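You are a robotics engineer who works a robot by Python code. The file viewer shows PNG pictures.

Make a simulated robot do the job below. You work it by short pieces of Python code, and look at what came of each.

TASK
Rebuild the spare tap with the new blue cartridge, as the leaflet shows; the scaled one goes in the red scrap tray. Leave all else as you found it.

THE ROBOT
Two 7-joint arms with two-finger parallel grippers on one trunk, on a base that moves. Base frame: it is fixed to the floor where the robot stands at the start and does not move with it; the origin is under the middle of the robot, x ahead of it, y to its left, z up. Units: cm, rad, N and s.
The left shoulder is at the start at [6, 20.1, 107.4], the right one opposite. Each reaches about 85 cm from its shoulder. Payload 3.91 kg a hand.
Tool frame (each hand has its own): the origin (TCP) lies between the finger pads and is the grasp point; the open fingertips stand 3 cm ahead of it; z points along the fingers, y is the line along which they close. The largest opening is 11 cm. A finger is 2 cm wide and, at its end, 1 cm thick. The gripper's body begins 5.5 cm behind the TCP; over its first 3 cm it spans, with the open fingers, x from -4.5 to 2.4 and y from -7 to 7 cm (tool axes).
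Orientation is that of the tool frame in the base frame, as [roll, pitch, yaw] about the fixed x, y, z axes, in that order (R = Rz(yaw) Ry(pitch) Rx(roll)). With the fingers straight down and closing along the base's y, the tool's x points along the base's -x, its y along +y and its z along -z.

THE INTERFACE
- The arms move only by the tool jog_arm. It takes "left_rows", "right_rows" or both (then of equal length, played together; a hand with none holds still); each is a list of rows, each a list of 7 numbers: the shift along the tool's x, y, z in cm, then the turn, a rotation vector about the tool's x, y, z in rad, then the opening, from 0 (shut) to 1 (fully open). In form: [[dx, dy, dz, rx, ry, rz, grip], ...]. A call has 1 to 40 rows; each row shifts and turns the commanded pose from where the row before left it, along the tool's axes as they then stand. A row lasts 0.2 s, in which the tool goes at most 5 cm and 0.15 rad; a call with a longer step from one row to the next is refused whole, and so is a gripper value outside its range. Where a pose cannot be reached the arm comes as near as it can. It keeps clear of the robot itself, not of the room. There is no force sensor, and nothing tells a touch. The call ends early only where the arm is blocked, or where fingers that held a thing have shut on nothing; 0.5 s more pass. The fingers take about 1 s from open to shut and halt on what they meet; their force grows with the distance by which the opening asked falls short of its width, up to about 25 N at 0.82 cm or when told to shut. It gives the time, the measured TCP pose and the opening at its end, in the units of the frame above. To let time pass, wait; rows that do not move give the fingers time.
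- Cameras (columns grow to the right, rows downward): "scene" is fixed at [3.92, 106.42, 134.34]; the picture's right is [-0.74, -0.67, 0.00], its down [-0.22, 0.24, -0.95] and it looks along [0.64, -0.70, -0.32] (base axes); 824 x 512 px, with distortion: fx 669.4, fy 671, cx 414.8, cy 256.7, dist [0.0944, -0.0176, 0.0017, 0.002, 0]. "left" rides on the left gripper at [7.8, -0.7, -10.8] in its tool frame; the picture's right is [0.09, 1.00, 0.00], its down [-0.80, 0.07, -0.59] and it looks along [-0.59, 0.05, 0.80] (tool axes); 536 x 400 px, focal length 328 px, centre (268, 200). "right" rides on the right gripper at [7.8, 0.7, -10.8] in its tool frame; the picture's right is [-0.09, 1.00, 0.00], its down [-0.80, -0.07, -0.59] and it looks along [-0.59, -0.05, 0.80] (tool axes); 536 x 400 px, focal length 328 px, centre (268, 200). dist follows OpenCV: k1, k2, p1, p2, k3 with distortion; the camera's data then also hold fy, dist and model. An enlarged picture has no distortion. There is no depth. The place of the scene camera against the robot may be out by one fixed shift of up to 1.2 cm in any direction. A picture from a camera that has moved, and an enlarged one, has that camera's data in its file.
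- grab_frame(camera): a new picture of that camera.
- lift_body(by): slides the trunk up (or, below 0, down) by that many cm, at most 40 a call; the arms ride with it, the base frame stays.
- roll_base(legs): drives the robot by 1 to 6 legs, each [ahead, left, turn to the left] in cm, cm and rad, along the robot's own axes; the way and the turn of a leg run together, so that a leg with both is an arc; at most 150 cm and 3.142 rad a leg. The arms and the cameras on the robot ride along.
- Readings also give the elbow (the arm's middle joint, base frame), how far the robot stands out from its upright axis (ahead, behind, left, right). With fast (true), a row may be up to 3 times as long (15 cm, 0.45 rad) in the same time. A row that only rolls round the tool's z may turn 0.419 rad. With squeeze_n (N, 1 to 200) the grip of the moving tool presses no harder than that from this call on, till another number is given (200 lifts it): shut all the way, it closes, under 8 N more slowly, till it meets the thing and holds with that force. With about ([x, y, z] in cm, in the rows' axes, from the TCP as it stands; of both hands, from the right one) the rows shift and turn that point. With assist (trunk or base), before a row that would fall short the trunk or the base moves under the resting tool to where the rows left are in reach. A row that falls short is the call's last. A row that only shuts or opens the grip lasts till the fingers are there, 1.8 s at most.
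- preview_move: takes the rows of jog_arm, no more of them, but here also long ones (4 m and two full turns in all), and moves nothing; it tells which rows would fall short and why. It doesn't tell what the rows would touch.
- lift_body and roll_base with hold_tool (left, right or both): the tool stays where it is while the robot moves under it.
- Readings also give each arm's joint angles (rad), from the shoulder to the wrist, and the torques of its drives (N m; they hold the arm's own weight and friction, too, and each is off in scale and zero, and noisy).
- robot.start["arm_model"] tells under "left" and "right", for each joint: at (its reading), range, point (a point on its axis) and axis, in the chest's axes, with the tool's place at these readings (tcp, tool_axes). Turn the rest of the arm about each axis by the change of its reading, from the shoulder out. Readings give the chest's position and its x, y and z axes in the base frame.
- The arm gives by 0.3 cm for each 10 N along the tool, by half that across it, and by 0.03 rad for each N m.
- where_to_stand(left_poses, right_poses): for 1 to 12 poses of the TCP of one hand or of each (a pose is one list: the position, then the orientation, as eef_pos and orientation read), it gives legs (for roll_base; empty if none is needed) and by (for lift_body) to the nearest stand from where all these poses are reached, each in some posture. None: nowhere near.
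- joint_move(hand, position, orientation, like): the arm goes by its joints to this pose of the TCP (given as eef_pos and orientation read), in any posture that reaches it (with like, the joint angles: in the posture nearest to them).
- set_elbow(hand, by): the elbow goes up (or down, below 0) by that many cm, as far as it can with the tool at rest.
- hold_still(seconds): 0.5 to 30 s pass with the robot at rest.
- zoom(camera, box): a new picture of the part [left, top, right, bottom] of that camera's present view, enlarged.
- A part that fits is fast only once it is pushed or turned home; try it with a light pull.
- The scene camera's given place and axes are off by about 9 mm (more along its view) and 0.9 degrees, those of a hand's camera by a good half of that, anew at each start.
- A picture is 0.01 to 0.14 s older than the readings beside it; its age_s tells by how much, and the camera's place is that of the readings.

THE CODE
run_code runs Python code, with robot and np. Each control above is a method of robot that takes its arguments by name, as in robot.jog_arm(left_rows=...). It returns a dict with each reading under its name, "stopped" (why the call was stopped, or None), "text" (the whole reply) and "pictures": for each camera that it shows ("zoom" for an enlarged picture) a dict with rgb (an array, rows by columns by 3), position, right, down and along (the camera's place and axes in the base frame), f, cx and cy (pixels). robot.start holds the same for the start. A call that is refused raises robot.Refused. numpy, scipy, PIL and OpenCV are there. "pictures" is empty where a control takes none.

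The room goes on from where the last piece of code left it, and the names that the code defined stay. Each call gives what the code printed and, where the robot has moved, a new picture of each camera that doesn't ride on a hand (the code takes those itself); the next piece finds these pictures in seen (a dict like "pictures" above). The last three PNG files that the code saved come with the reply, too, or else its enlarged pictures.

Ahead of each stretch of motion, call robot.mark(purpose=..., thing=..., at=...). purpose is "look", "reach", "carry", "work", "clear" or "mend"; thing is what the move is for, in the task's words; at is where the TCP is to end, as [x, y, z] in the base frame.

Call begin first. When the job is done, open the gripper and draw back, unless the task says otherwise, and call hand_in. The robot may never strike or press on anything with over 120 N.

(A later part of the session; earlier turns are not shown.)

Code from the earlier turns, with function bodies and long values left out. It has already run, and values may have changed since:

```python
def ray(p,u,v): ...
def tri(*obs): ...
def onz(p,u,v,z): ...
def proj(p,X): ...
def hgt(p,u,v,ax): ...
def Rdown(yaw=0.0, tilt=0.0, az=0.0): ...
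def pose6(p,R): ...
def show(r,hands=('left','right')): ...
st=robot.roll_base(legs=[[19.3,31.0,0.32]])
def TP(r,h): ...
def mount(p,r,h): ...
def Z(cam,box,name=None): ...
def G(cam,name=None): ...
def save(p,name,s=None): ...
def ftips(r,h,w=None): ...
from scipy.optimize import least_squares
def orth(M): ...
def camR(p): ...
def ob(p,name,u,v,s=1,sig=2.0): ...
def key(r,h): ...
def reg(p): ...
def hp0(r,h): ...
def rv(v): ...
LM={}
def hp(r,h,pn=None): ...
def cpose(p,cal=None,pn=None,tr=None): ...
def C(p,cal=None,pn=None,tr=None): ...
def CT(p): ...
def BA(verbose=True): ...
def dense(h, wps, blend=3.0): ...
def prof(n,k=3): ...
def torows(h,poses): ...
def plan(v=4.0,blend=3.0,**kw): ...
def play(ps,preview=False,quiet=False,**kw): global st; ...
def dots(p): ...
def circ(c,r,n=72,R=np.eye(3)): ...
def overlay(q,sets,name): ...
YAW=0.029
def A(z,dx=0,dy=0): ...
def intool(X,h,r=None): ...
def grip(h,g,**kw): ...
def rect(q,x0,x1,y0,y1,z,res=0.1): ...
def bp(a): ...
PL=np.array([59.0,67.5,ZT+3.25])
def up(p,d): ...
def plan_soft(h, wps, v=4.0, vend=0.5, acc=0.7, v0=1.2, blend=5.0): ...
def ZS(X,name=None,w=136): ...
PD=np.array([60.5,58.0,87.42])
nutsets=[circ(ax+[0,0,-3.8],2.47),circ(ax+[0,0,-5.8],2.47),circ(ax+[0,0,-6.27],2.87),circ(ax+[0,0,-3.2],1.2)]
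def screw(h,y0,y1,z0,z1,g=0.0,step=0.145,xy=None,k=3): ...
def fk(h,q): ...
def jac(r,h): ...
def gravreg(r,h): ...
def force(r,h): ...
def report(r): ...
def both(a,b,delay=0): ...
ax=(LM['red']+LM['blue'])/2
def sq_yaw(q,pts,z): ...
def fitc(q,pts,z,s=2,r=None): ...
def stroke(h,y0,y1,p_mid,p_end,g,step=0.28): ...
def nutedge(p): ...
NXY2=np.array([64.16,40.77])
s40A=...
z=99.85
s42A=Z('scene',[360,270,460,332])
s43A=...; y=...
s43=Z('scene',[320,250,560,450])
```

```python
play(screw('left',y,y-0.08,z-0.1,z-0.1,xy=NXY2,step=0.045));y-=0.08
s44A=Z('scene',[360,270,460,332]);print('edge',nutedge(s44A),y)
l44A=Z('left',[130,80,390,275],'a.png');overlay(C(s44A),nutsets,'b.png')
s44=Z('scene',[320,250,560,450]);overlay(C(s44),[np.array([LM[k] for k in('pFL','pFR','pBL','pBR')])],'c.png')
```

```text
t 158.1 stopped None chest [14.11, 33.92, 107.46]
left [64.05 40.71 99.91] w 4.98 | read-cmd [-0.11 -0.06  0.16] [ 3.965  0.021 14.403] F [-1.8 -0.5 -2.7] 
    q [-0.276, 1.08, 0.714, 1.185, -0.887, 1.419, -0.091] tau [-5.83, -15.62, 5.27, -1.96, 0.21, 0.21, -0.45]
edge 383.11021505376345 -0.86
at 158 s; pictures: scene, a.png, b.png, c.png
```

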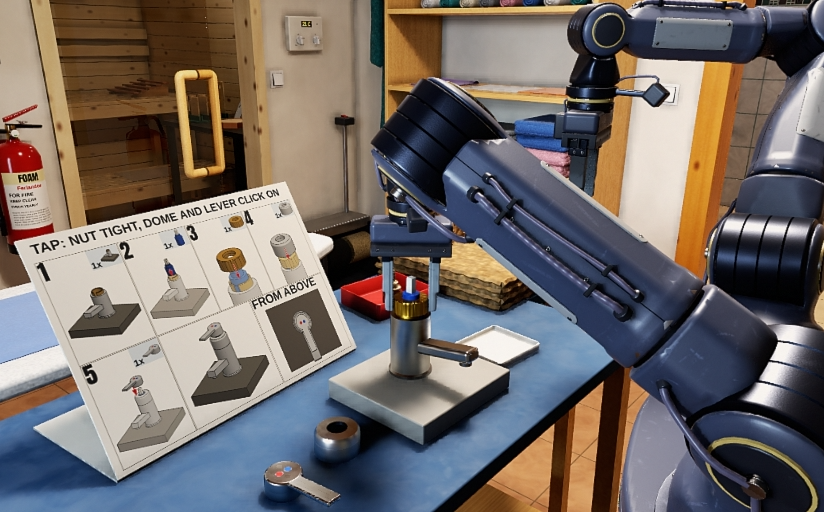

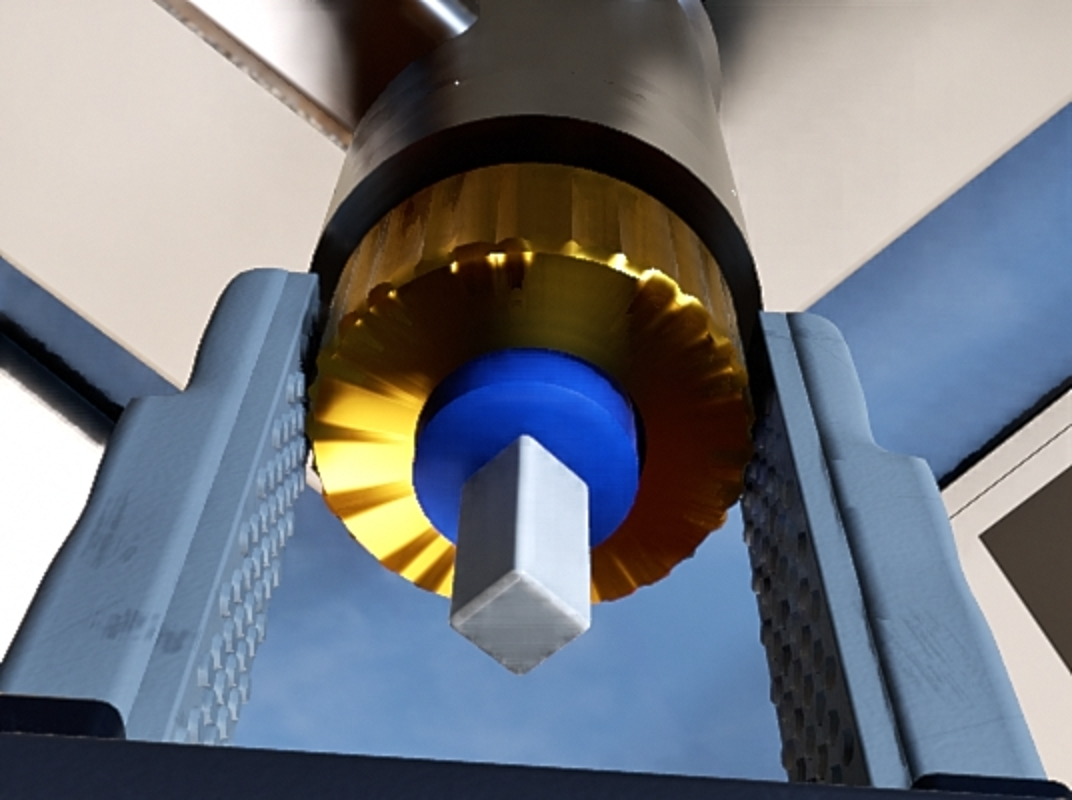

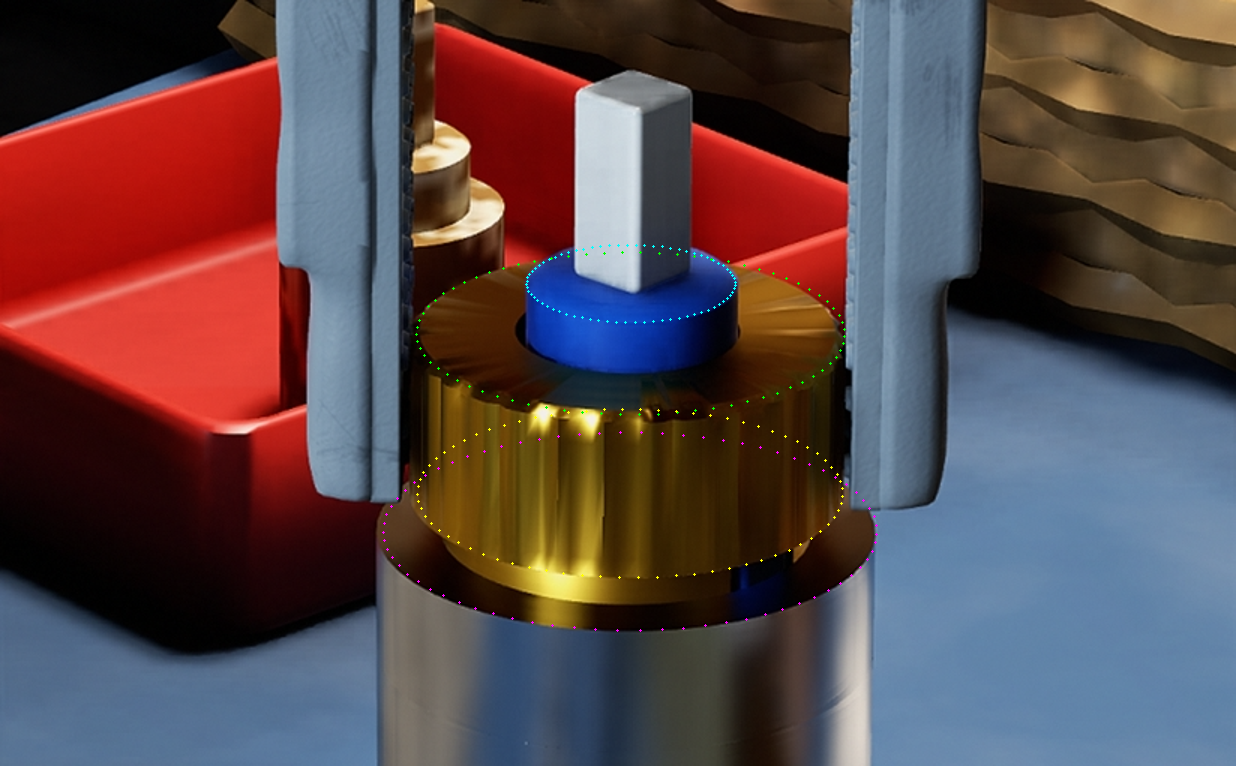

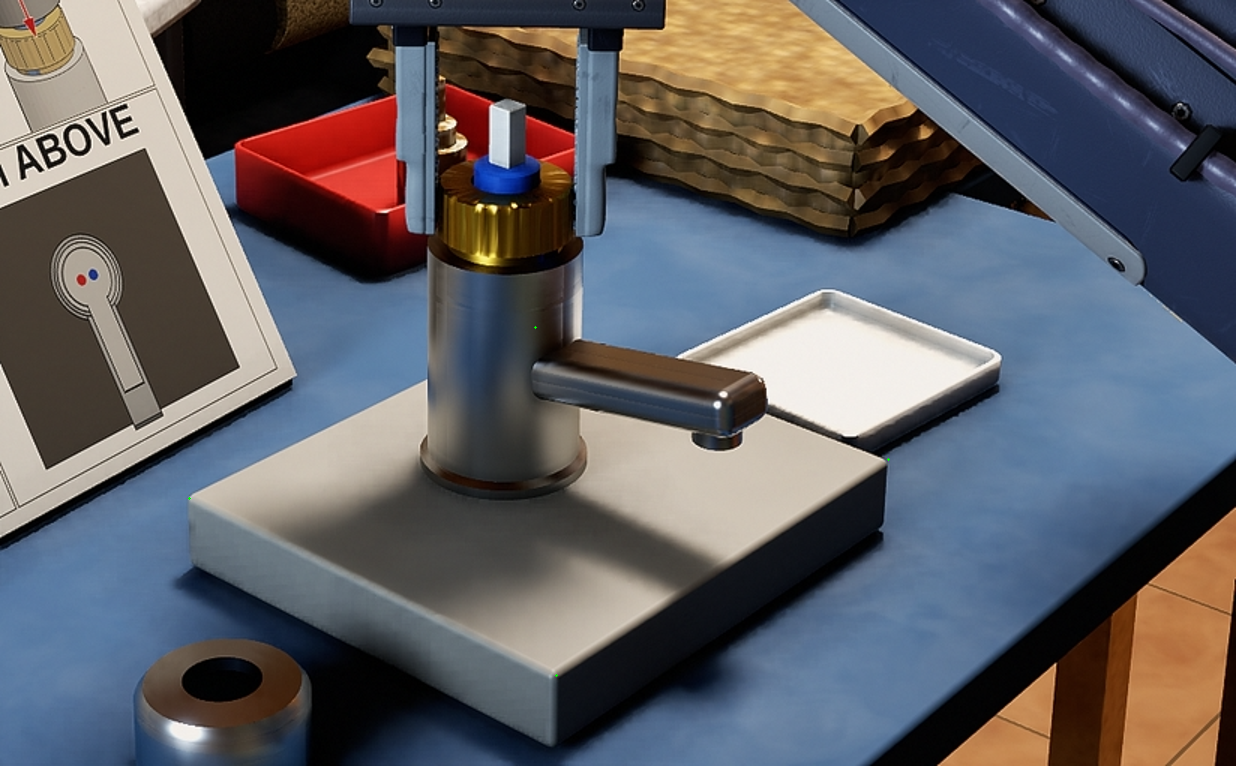

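```python
play(screw('left',y,y-0.16,z-0.1,z-0.05,xy=NXY2,step=0.05));y-=0.16
s45A=Z('scene',[360,270,460,332]);print('edge',nutedge(s45A),y)
l45A=Z('left',[130,80,390,275],'a.png');overlay(C(s45A),nutsets,'b.png')
s45=Z('scene',[320,250,560,450]);overlay(C(s45),[np.array([LM[k] for k in('pFL','pFR','pBL','pBR')])],'c.png')
```

```text
t 159.5 stopped None chest [14.1, 33.91, 107.45]
left [64.03 40.74 99.92] w 4.97 | read-cmd [-0.13 -0.03  0.12] [ 0.313 -0.503 11.407] F [0.5 0.8 0.4] 
    q [-0.265, 1.089, 0.733, 1.182, -0.901, 1.426, -0.25] tau [-5.85, -17.08, 5.17, -4.07, -0.27, 0.07, -0.31]
edge 384.6808510638298 -1.02
at 159 s; pictures: scene, a.png, b.png, c.png
```

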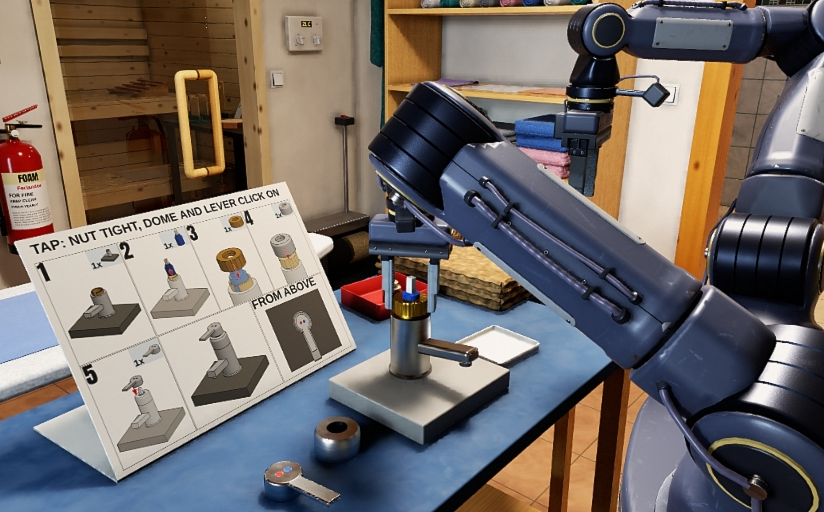

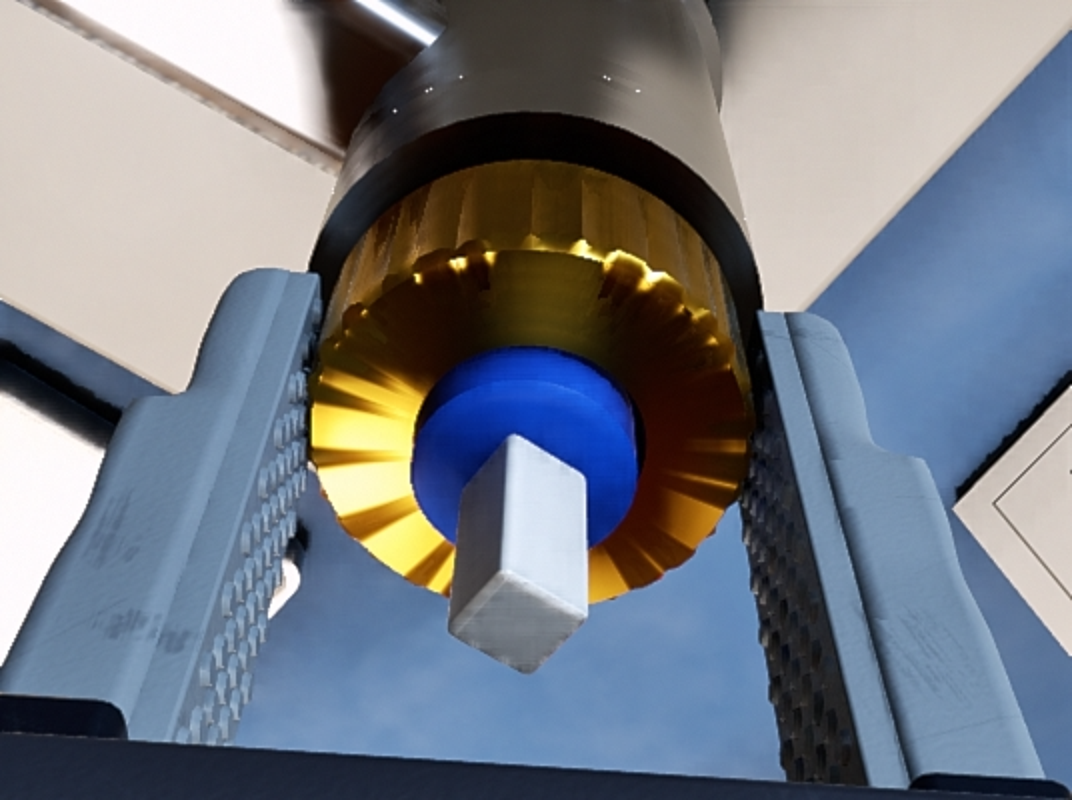

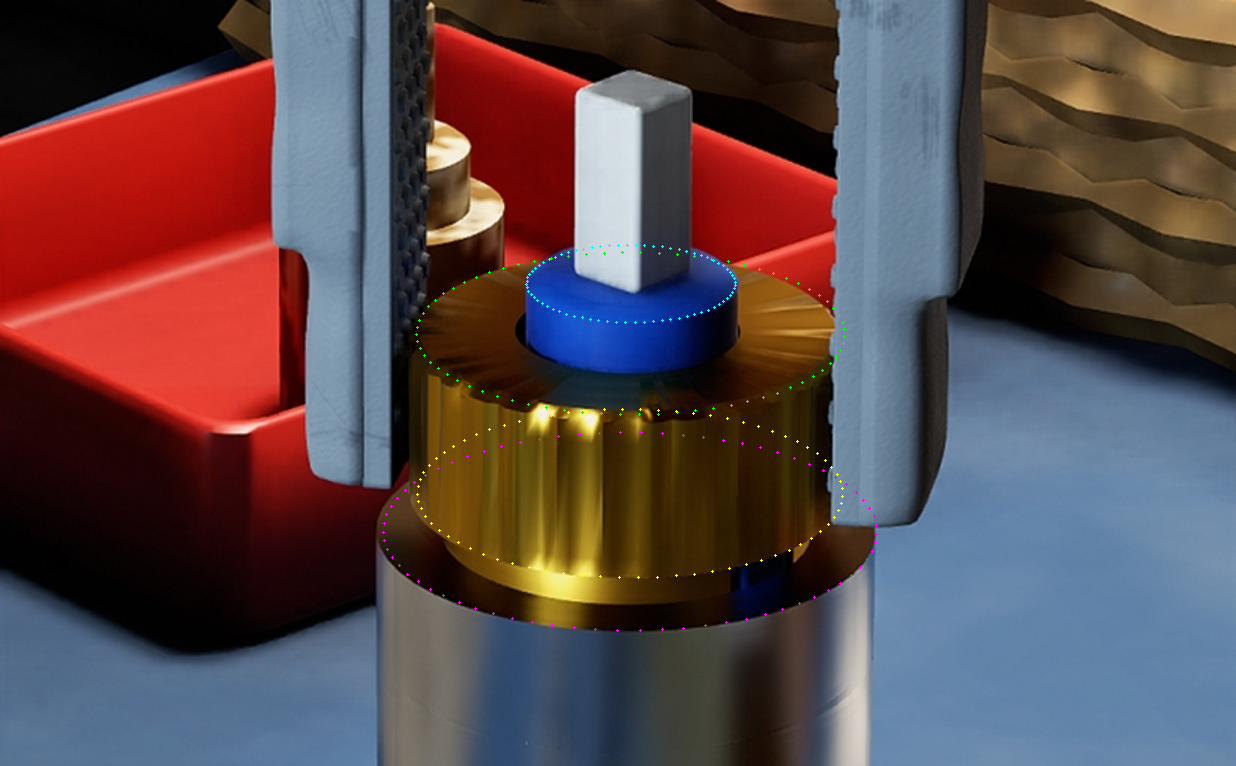

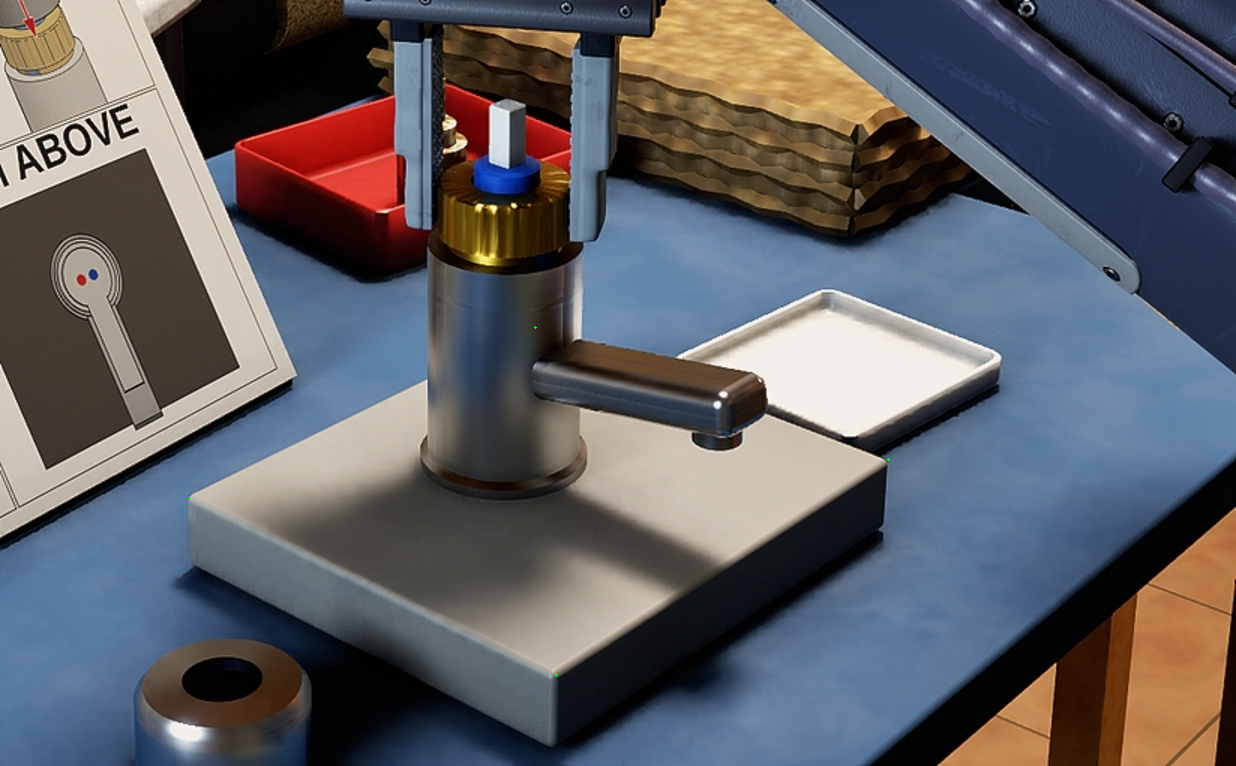

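```python
robot.mark(purpose='clear',thing='nut',at=list(A(107.5)))
grip('left',0.6,quiet=True)
robot.mark(purpose='reach',thing='dome',at=list(PD))
play(plan_soft('left',[(A(108.3),Rdown(-0.85),0.62),([61.5,54,106.5],Rdown(-0.3),0.67),(up(PD,8),Rdown(YAW),0.67),(up(PD,-0.02),Rdown(YAW),0.65)],v=4.4,vend=0.3,blend=3))
l46A=Z('left',[130,80,390,275],'a.png');s46A=ZS(up(PD,-2),'b.png');sNut1=Z('scene',[360,270,460,332],'c.png');print(nutedge(sNut1))
```

```text
t 163.7 stopped None chest [14.07, 33.95, 107.39]
left [60.6  58.05 87.55] w 7.31 | read-cmd [0.1  0.05 0.15] [2.502 3.076 1.589] F [ 0.3  0.3 -0.8] 
    q [0.065, 0.979, 0.476, 1.524, -0.901, 1.025, 0.565] tau [-5.1, -16.33, 4.46, -3.0, -0.1, -0.04, 0.02]
385.0
at 164 s; pictures: scene, a.png, b.png, c.png
```

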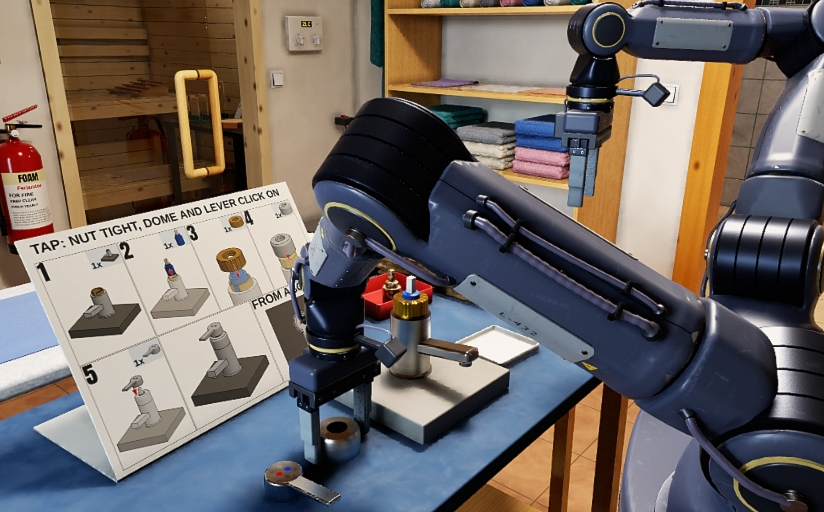

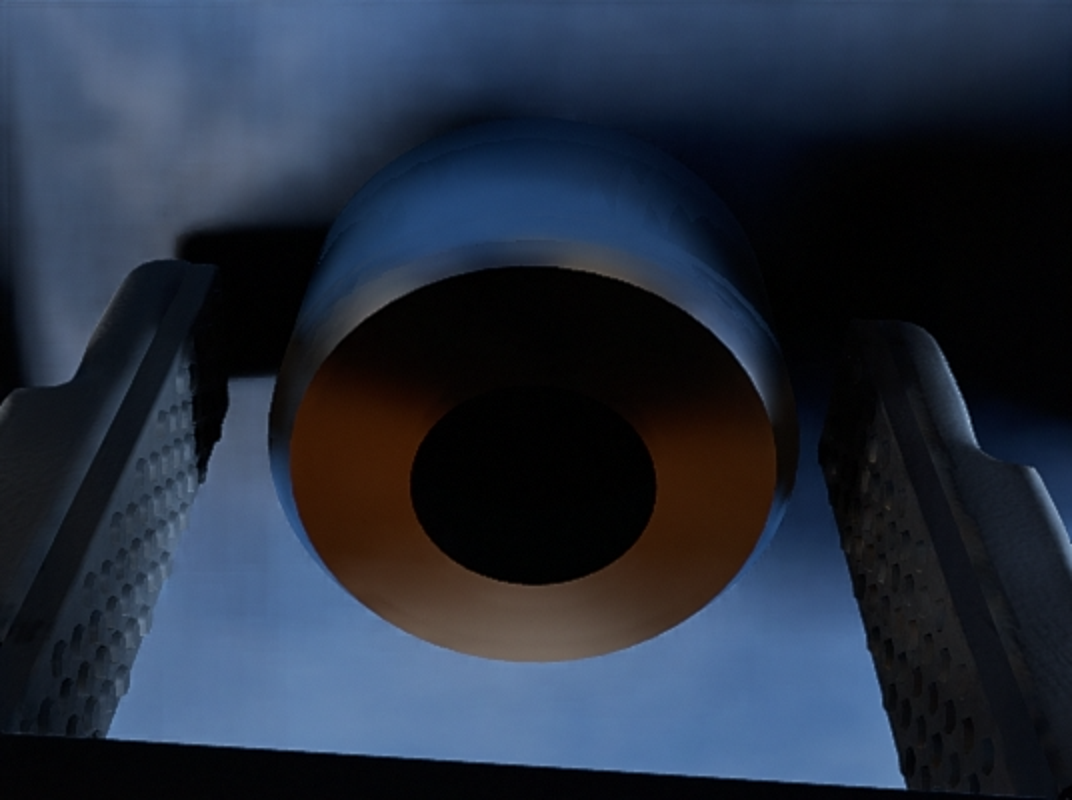

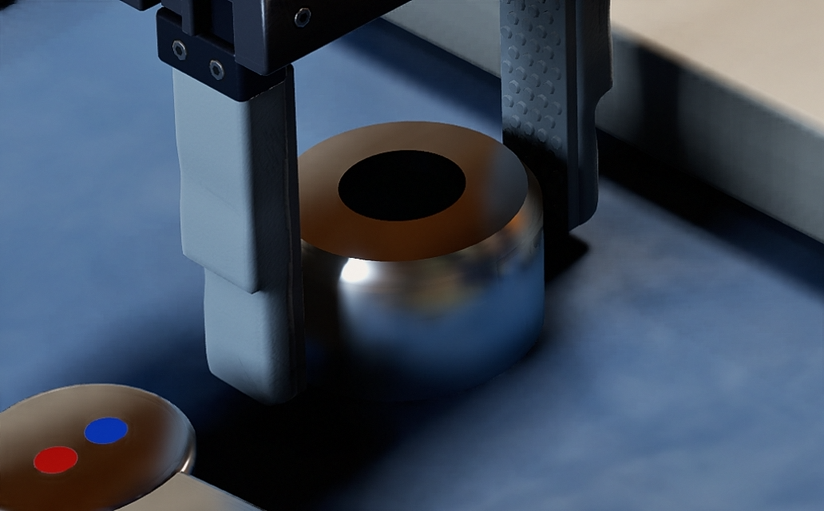

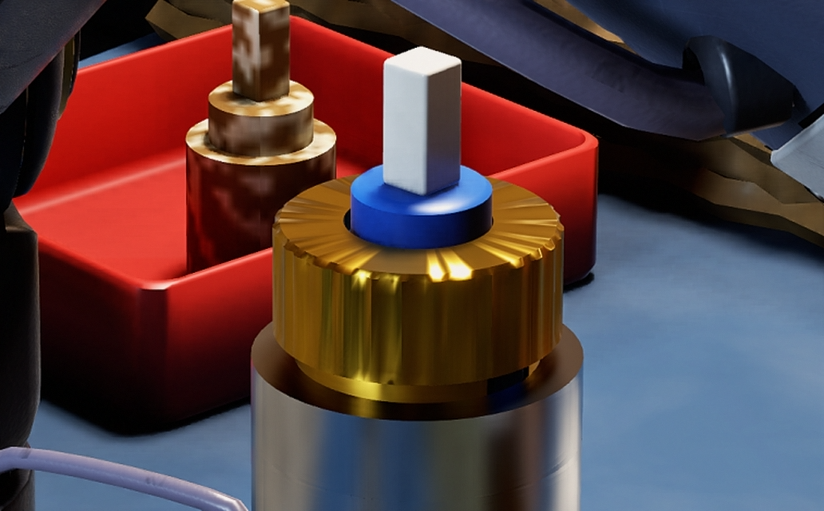

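```python
grip('left',0.0)
l47A=Z('left',[130,80,390,275],'c.png')
DP=np.array([64.22,40.78,0])
robot.mark(purpose='carry',thing='dome',at=list(up(DP,99.6)))
play(plan_soft('left',[(up(PD,9),Rdown(YAW),0),([61.8,53,107],Rdown(YAW),0),(up(DP,108.8),Rdown(YAW),0),(up(DP,102.9),Rdown(YAW),0)],v=4.0,vend=0.3,blend=3,v0=0.8))
l48A=Z('left',[130,80,390,275],'a.png');s48A=Z('scene',[360,265,460,327],'b.png')
```

```text
t 165.0 stopped None chest [14.06, 33.95, 107.39]
left [60.42 58.1  87.61] w 5.53 | read-cmd [-0.08  0.1   0.21] [3.533 2.104 0.589] F [-0.7 -0.2 -1.9] 
    q [0.065, 0.977, 0.476, 1.524, -0.899, 1.026, 0.562] tau [-5.43, -14.85, 4.21, -3.15, 0.09, 0.14, 0.0]
t 168.4 stopped None chest [14.08, 33.9, 107.4]
left [ 63.93  40.74 102.98] w 5.53 | read-cmd [-0.29 -0.04  0.08] [2.501 3.077 2.589] F [0.2 0.1 0.2] 
    q [-0.36, 1.011, 0.586, 1.131, -0.745, 1.438, 0.712] tau [-5.47, -17.61, 4.13, -4.4, -0.05, -0.04, 0.08]
at 168 s; pictures: scene, c.png, a.png, b.png
```

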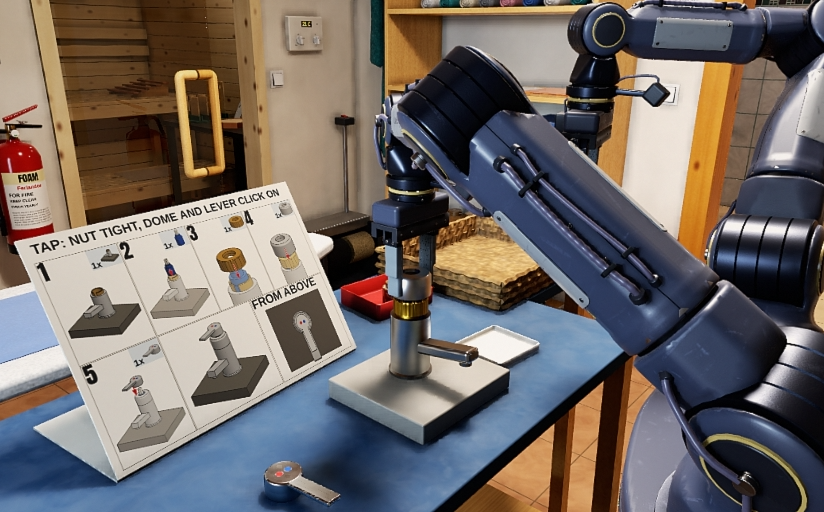

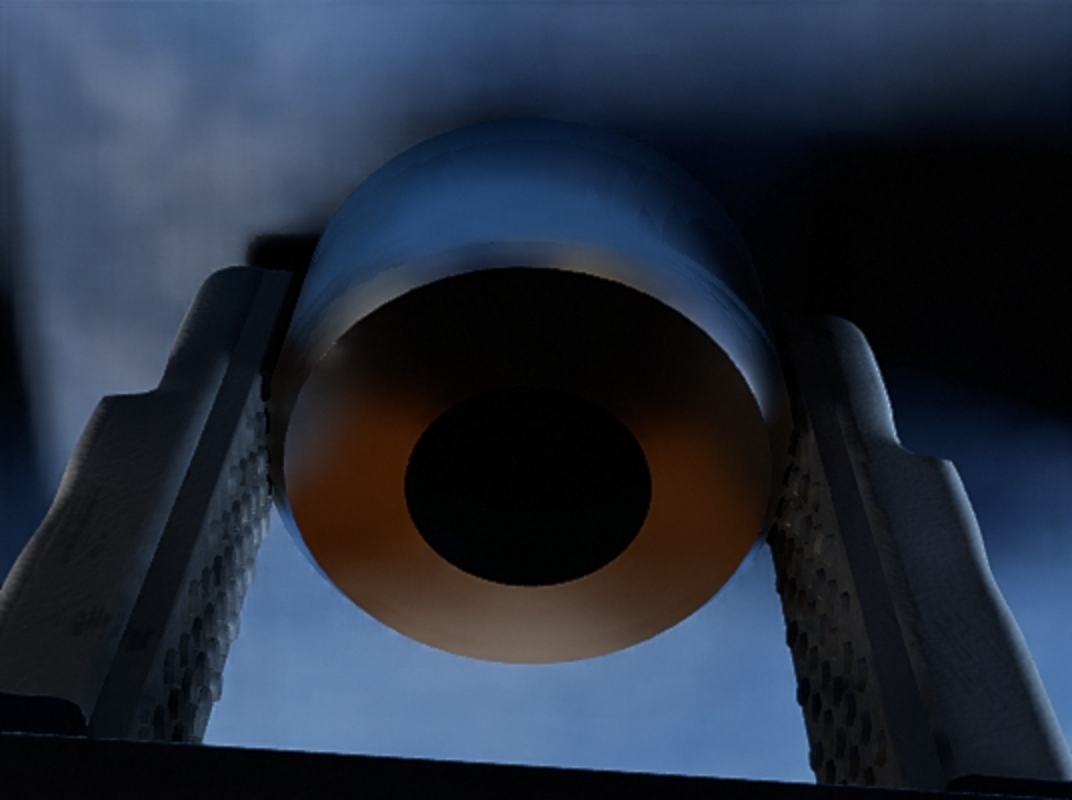

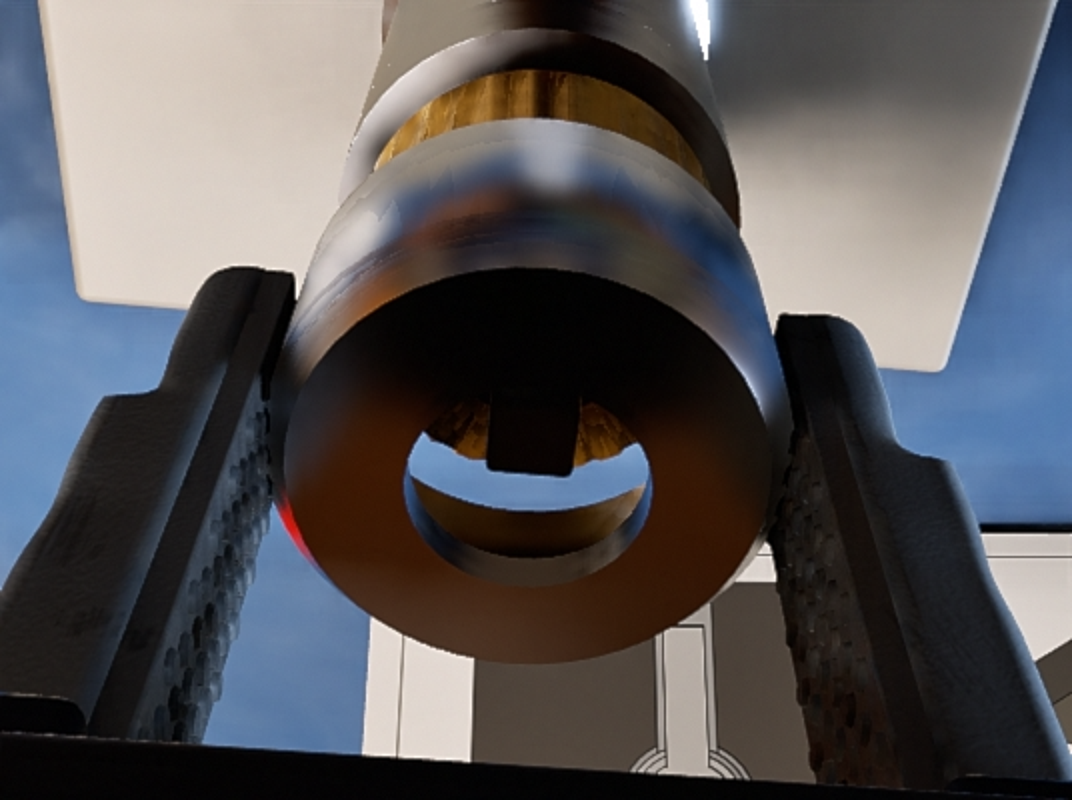

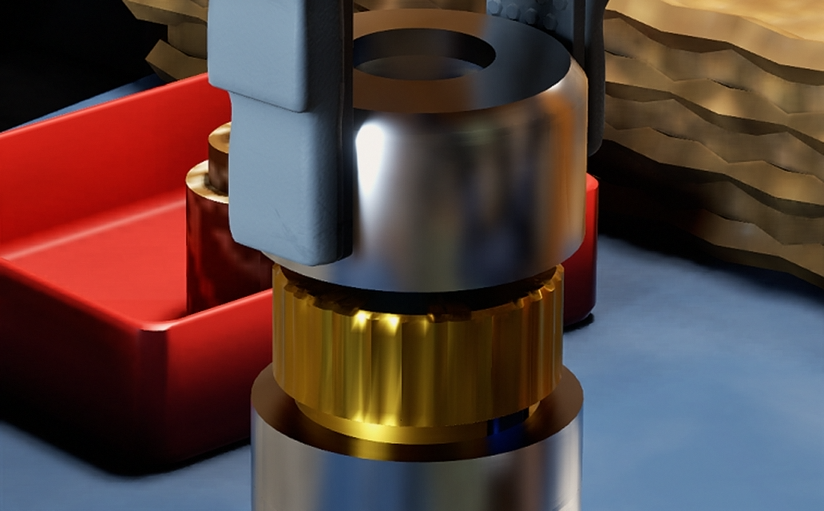

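```python
def fit3(views,z0,r0,rfix=False):
    def res(x):
        out=[]
        for q,pts,s in views:
            c=proj(q,circ(x[:3],r0 if rfix else x[3],1440))*s;cen=c.mean(0)
            for p in np.array(pts,float):
                i=np.argmin(np.linalg.norm(c-p,axis=1));t=c[(i+1)%1440]-c[i-1];n=np.array([t[1],-t[0]])/np.linalg.norm(t);out.append(n@(p-c[i]))
        return out
    o=least_squares(res,np.r_[ax[:2],z0,r0],diff_step=1e-5);return o.x,np.abs(o.fun).max().round(2)
q=C(l48A);qs=C(s48A)
print('dome hole',fit3([(q,[(404,485),(420,435),(430,548),(480,580),(528,587),(590,573),(635,537),(652,487),(640,443)],2),(qs,[(496,54),(420,28),(420,80),(355,40),(355,68),(470,35),(470,74)],1)],102.7,1.3))
print('dome top',fit3([(q,[(284,465),(320,365),(420,288),(525,267),(640,292),(735,367),(772,470),(730,578),(640,643),(528,663),(410,638),(320,568)],2),(qs,[(571,57),(420,9),(420,113),(355,108),(520,96)],1)],102.7,2.55))
print('body',fit3([(q,[(339,200),(365,118),(440,50),(535,27),(640,55),(715,125),(740,215)],2),(qs,[(251,396),(583,396),(417,462),(310,446),(525,446)],1)],96.15,2.87))
print(hp(st,'left')[0],hgt(qs,585,228,ax),hgt(qs,583,396,ax))
```

```text
dome hole (array([ 64.06 ,  40.684, 102.444,   1.295]), np.float64(2.7))
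dome top (array([ 64.051,  40.688, 102.357,   2.538]), np.float64(3.58))
body (array([64.083, 40.729, 96.135,  2.883]), np.float64(2.66))
[ 64.033  40.686 102.883] [61.886 38.901 99.332] [61.882 38.897 96.182]
at 168 s; pictures: none, as the robot has not moved
```

```python
DP=DP+[0.02,0.03,0]
play(plan(v=0.55,blend=0.2,left=[(up(DP,102.4),Rdown(YAW),0),(up(DP,99.9),Rdown(YAW),0)]))
s49A=Z('scene',[360,265,460,327],'c.png')
if force(st,'left')[2]>-12:
    robot.mark(purpose='work',thing='dome',at=list(up(DP,99.8)))
    play(plan(v=0.25,left=[(up(DP,99.1),Rdown(YAW),0)]))
l50A=Z('left',[130,80,390,275],'a.png');s50A=Z('scene',[360,265,460,327],'b.png')
```

```text
t 170.3 stopped None chest [14.03, 33.9, 107.41]
left [ 64.09  40.67 100.19] w 5.53 | read-cmd [-0.15 -0.14  0.29] [2.44  5.076 2.586] F [ 2.7 -0.1 -5.2] 
    q [-0.346, 1.038, 0.567, 1.166, -0.757, 1.377, 0.723] tau [-4.52, -14.61, 3.28, -4.4, -0.35, -0.42, -0.01]
t 171.7 stopped None chest [13.99, 34.0, 107.26]
left [63.93 40.63 99.84] w 5.53 | read-cmd [-0.31 -0.18  0.74] [2.44  5.076 2.586] F [  5.2   0.3 -13.8] 
    q [-0.346, 1.042, 0.562, 1.171, -0.759, 1.368, 0.724] tau [-2.45, -10.92, 1.34, -3.34, -0.71, -0.78, -0.02]
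at 172 s; pictures: scene, c.png, a.png, b.png
```

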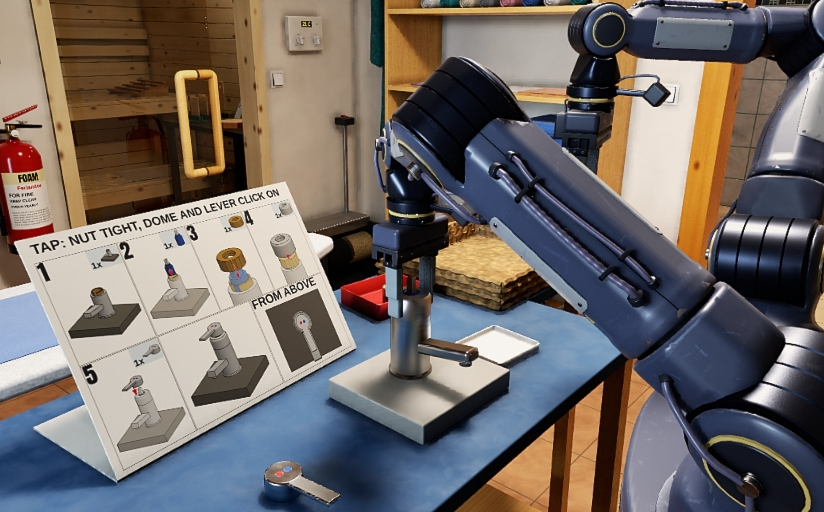

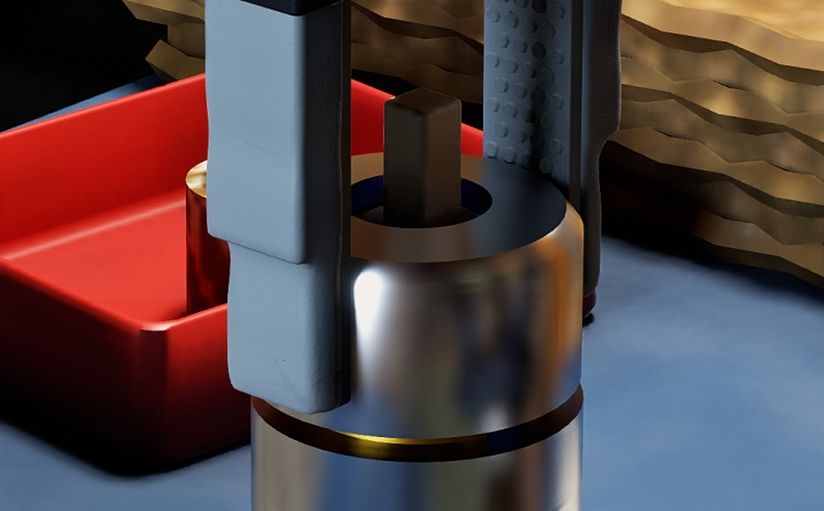

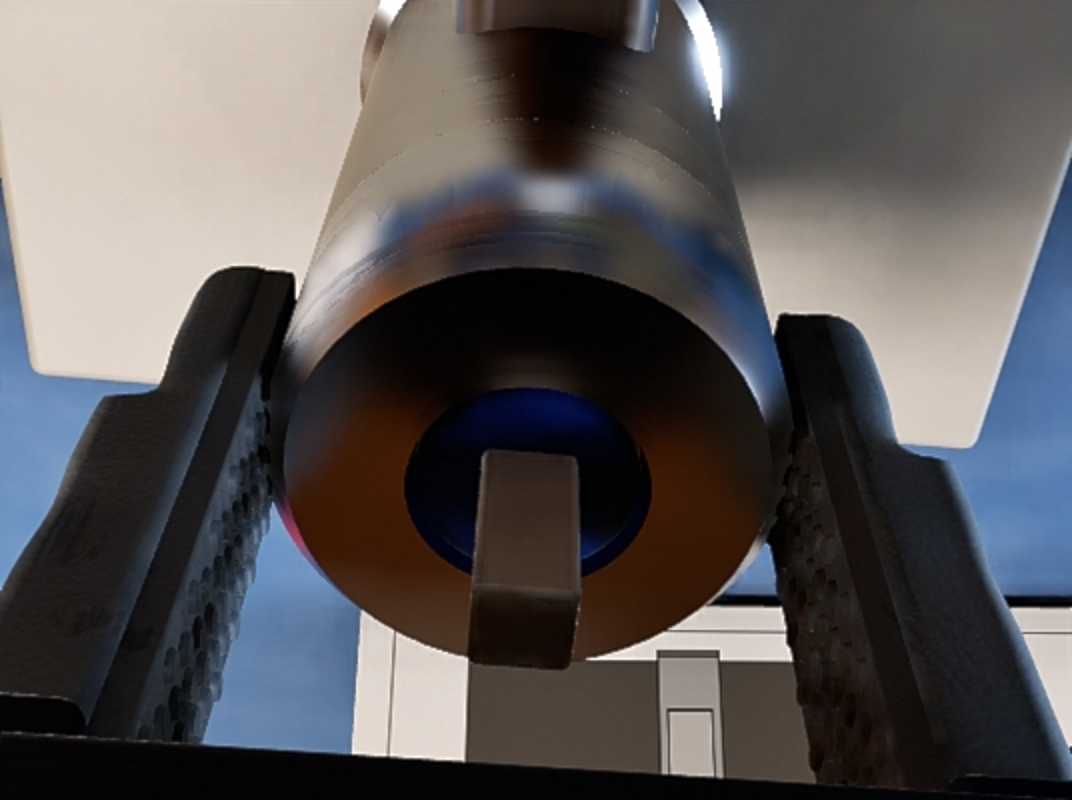

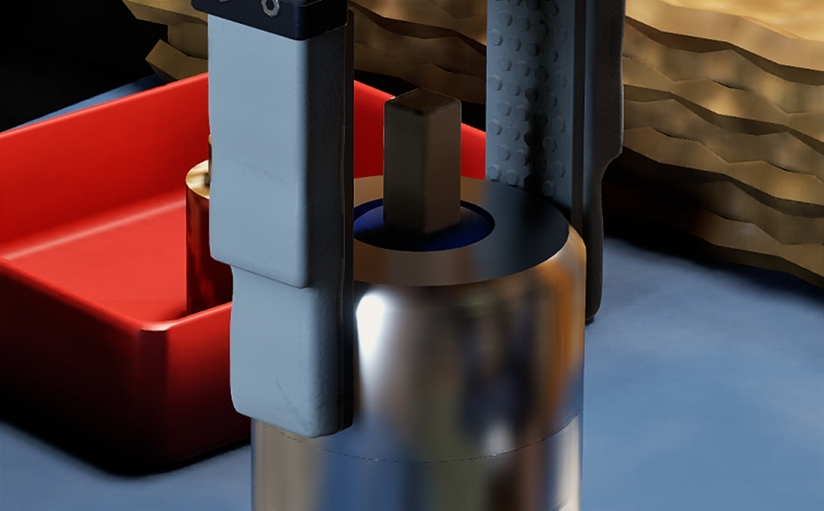

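```python
DP=DP+[-0.04,0,0]
play(plan(v=0.35,left=[(up(DP,99.95),Rdown(YAW),0)]))
l51A=Z('left',[130,80,390,275],'a.png');s51A=Z('scene',[360,265,460,327],'b.png')
```

```text
t 172.7 stopped None chest [14.07, 33.94, 107.4]
left [63.93 40.63 99.84] w 5.53 | read-cmd [-0.27 -0.18 -0.11] [3.44  5.107 2.584] F [2.8 0.9 0.6] 
    q [-0.335, 1.045, 0.583, 1.176, -0.775, 1.374, 0.735] tau [-4.75, -18.14, 4.16, -5.3, -0.52, -0.33, 0.02]
at 173 s; pictures: scene, a.png, b.png
```

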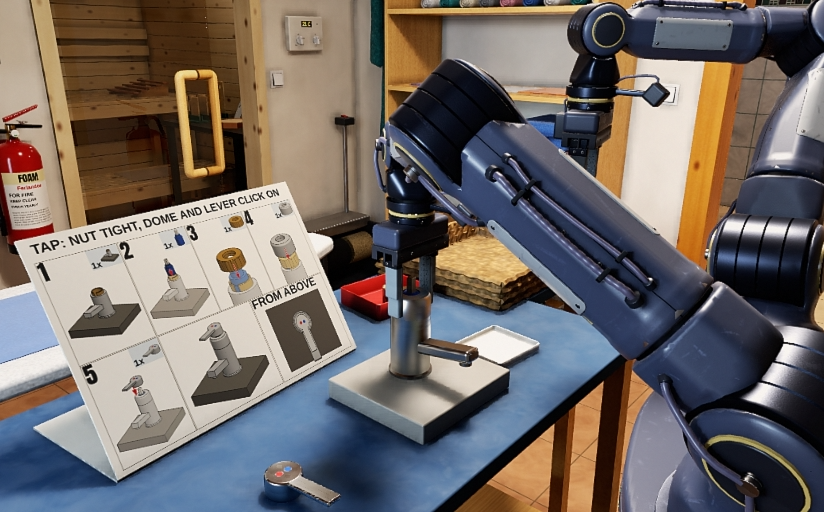

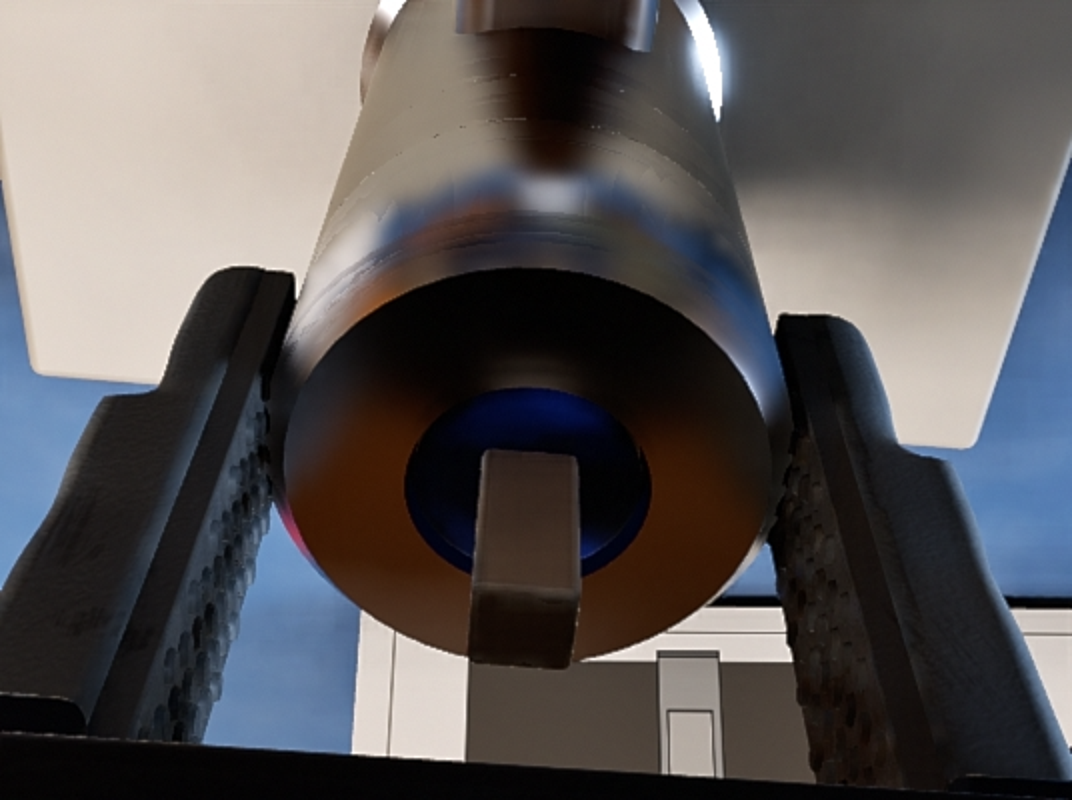

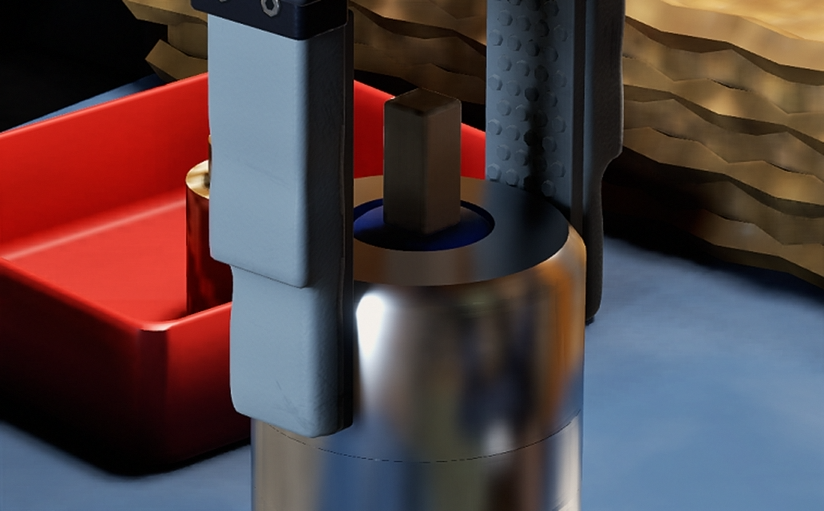

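```python
DP=DP+[-0.05,-0.01,0]
play({'left':[(up(DP,100.12),Rdown(YAW),0)]})
l52A=Z('left',[130,80,390,275],'a.png');s52A=Z('scene',[360,265,460,327],'b.png')
```

```text
t 173.0 stopped None chest [14.1, 33.94, 107.41]
left [63.93 40.63 99.84] w 5.53 | read-cmd [-0.22 -0.17 -0.28] [3.44  5.107 2.584] F [1.8 1.4 5.8] 
    q [-0.335, 1.044, 0.581, 1.178, -0.775, 1.374, 0.735] tau [-5.13, -21.09, 4.7, -6.06, -0.43, -0.12, 0.05]
at 173 s; pictures: scene, a.png, b.png
```

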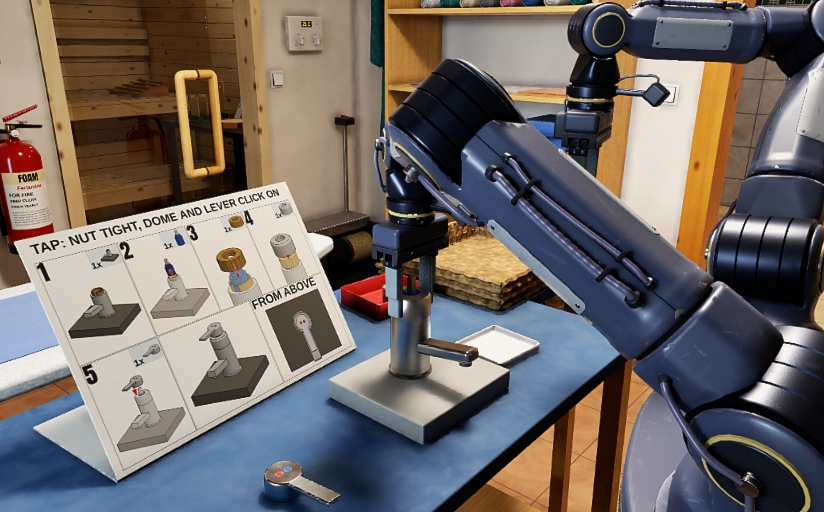

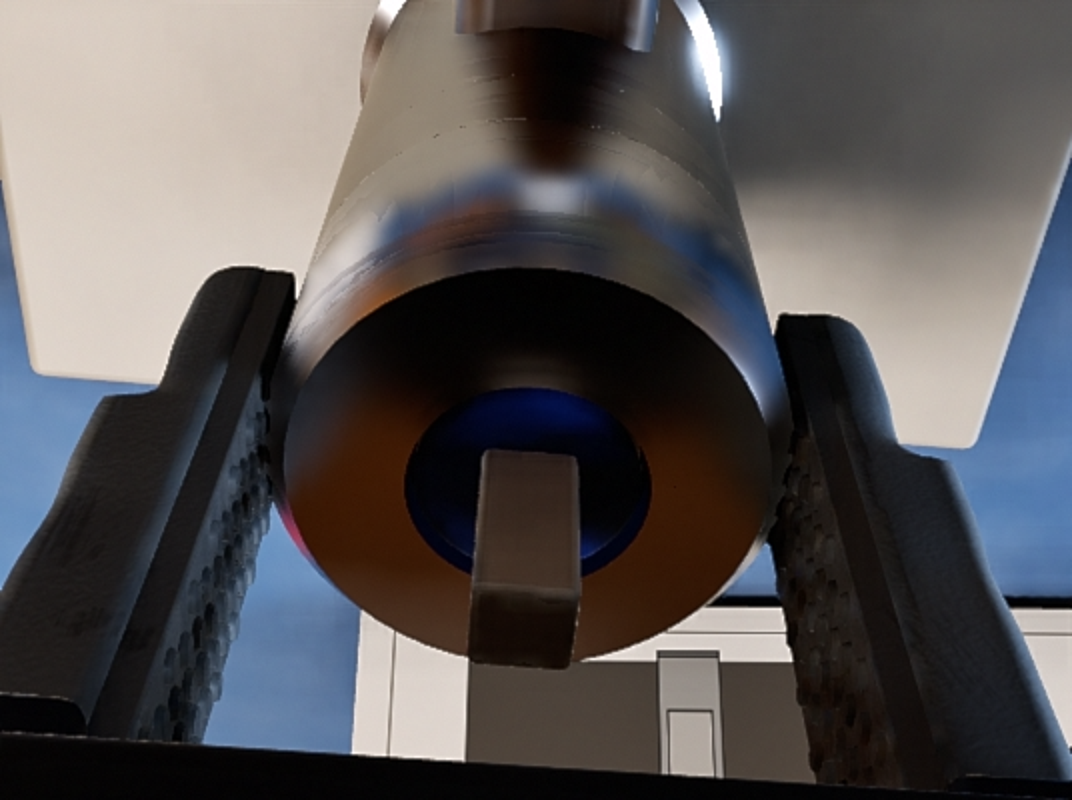

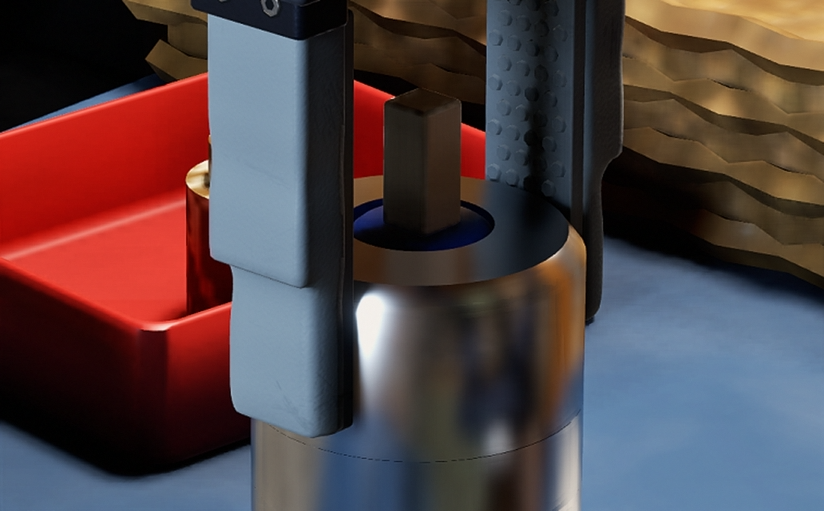

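```python
robot.mark(purpose='clear',thing='dome',at=list(A(107.5)))
play({'left':[(up(DP,99.85),Rdown(YAW),0),(up(DP,99.85),Rdown(YAW),0.66)]},quiet=True)
PL2=PL+[-0.08,0,0.15]
robot.mark(purpose='reach',thing='lever',at=list(PL2))
play(plan_soft('left',[(up(DP,108.5),Rdown(YAW),0.66),([60.5,59,105],Rdown(YAW),0.6),(up(PL2,7),Rdown(YAW),0.56),(PL2,Rdown(YAW),0.52)],v=4.2,vend=0.3,blend=3.2))
l53A=Z('left',[150,100,370,265],'a.png');s53A=ZS(up(PL,-2),'b.png');sDome1=Z('scene',[360,265,460,327],'c.png')
```

```text
t 177.5 stopped None chest [14.21, 34.01, 107.37]
left [58.68 67.45 87.29] w 5.75 | read-cmd [-0.24 -0.05  0.04] [ 0.479  4.015 -1.409] F [ 0.1  0.4 -0.6] 
    q [0.267, 0.909, 0.492, 1.532, -0.906, 1.019, 0.363] tau [-5.42, -16.38, 4.36, -2.97, -0.12, -0.02, 0.01]
at 178 s; pictures: scene, a.png, b.png, c.png
```

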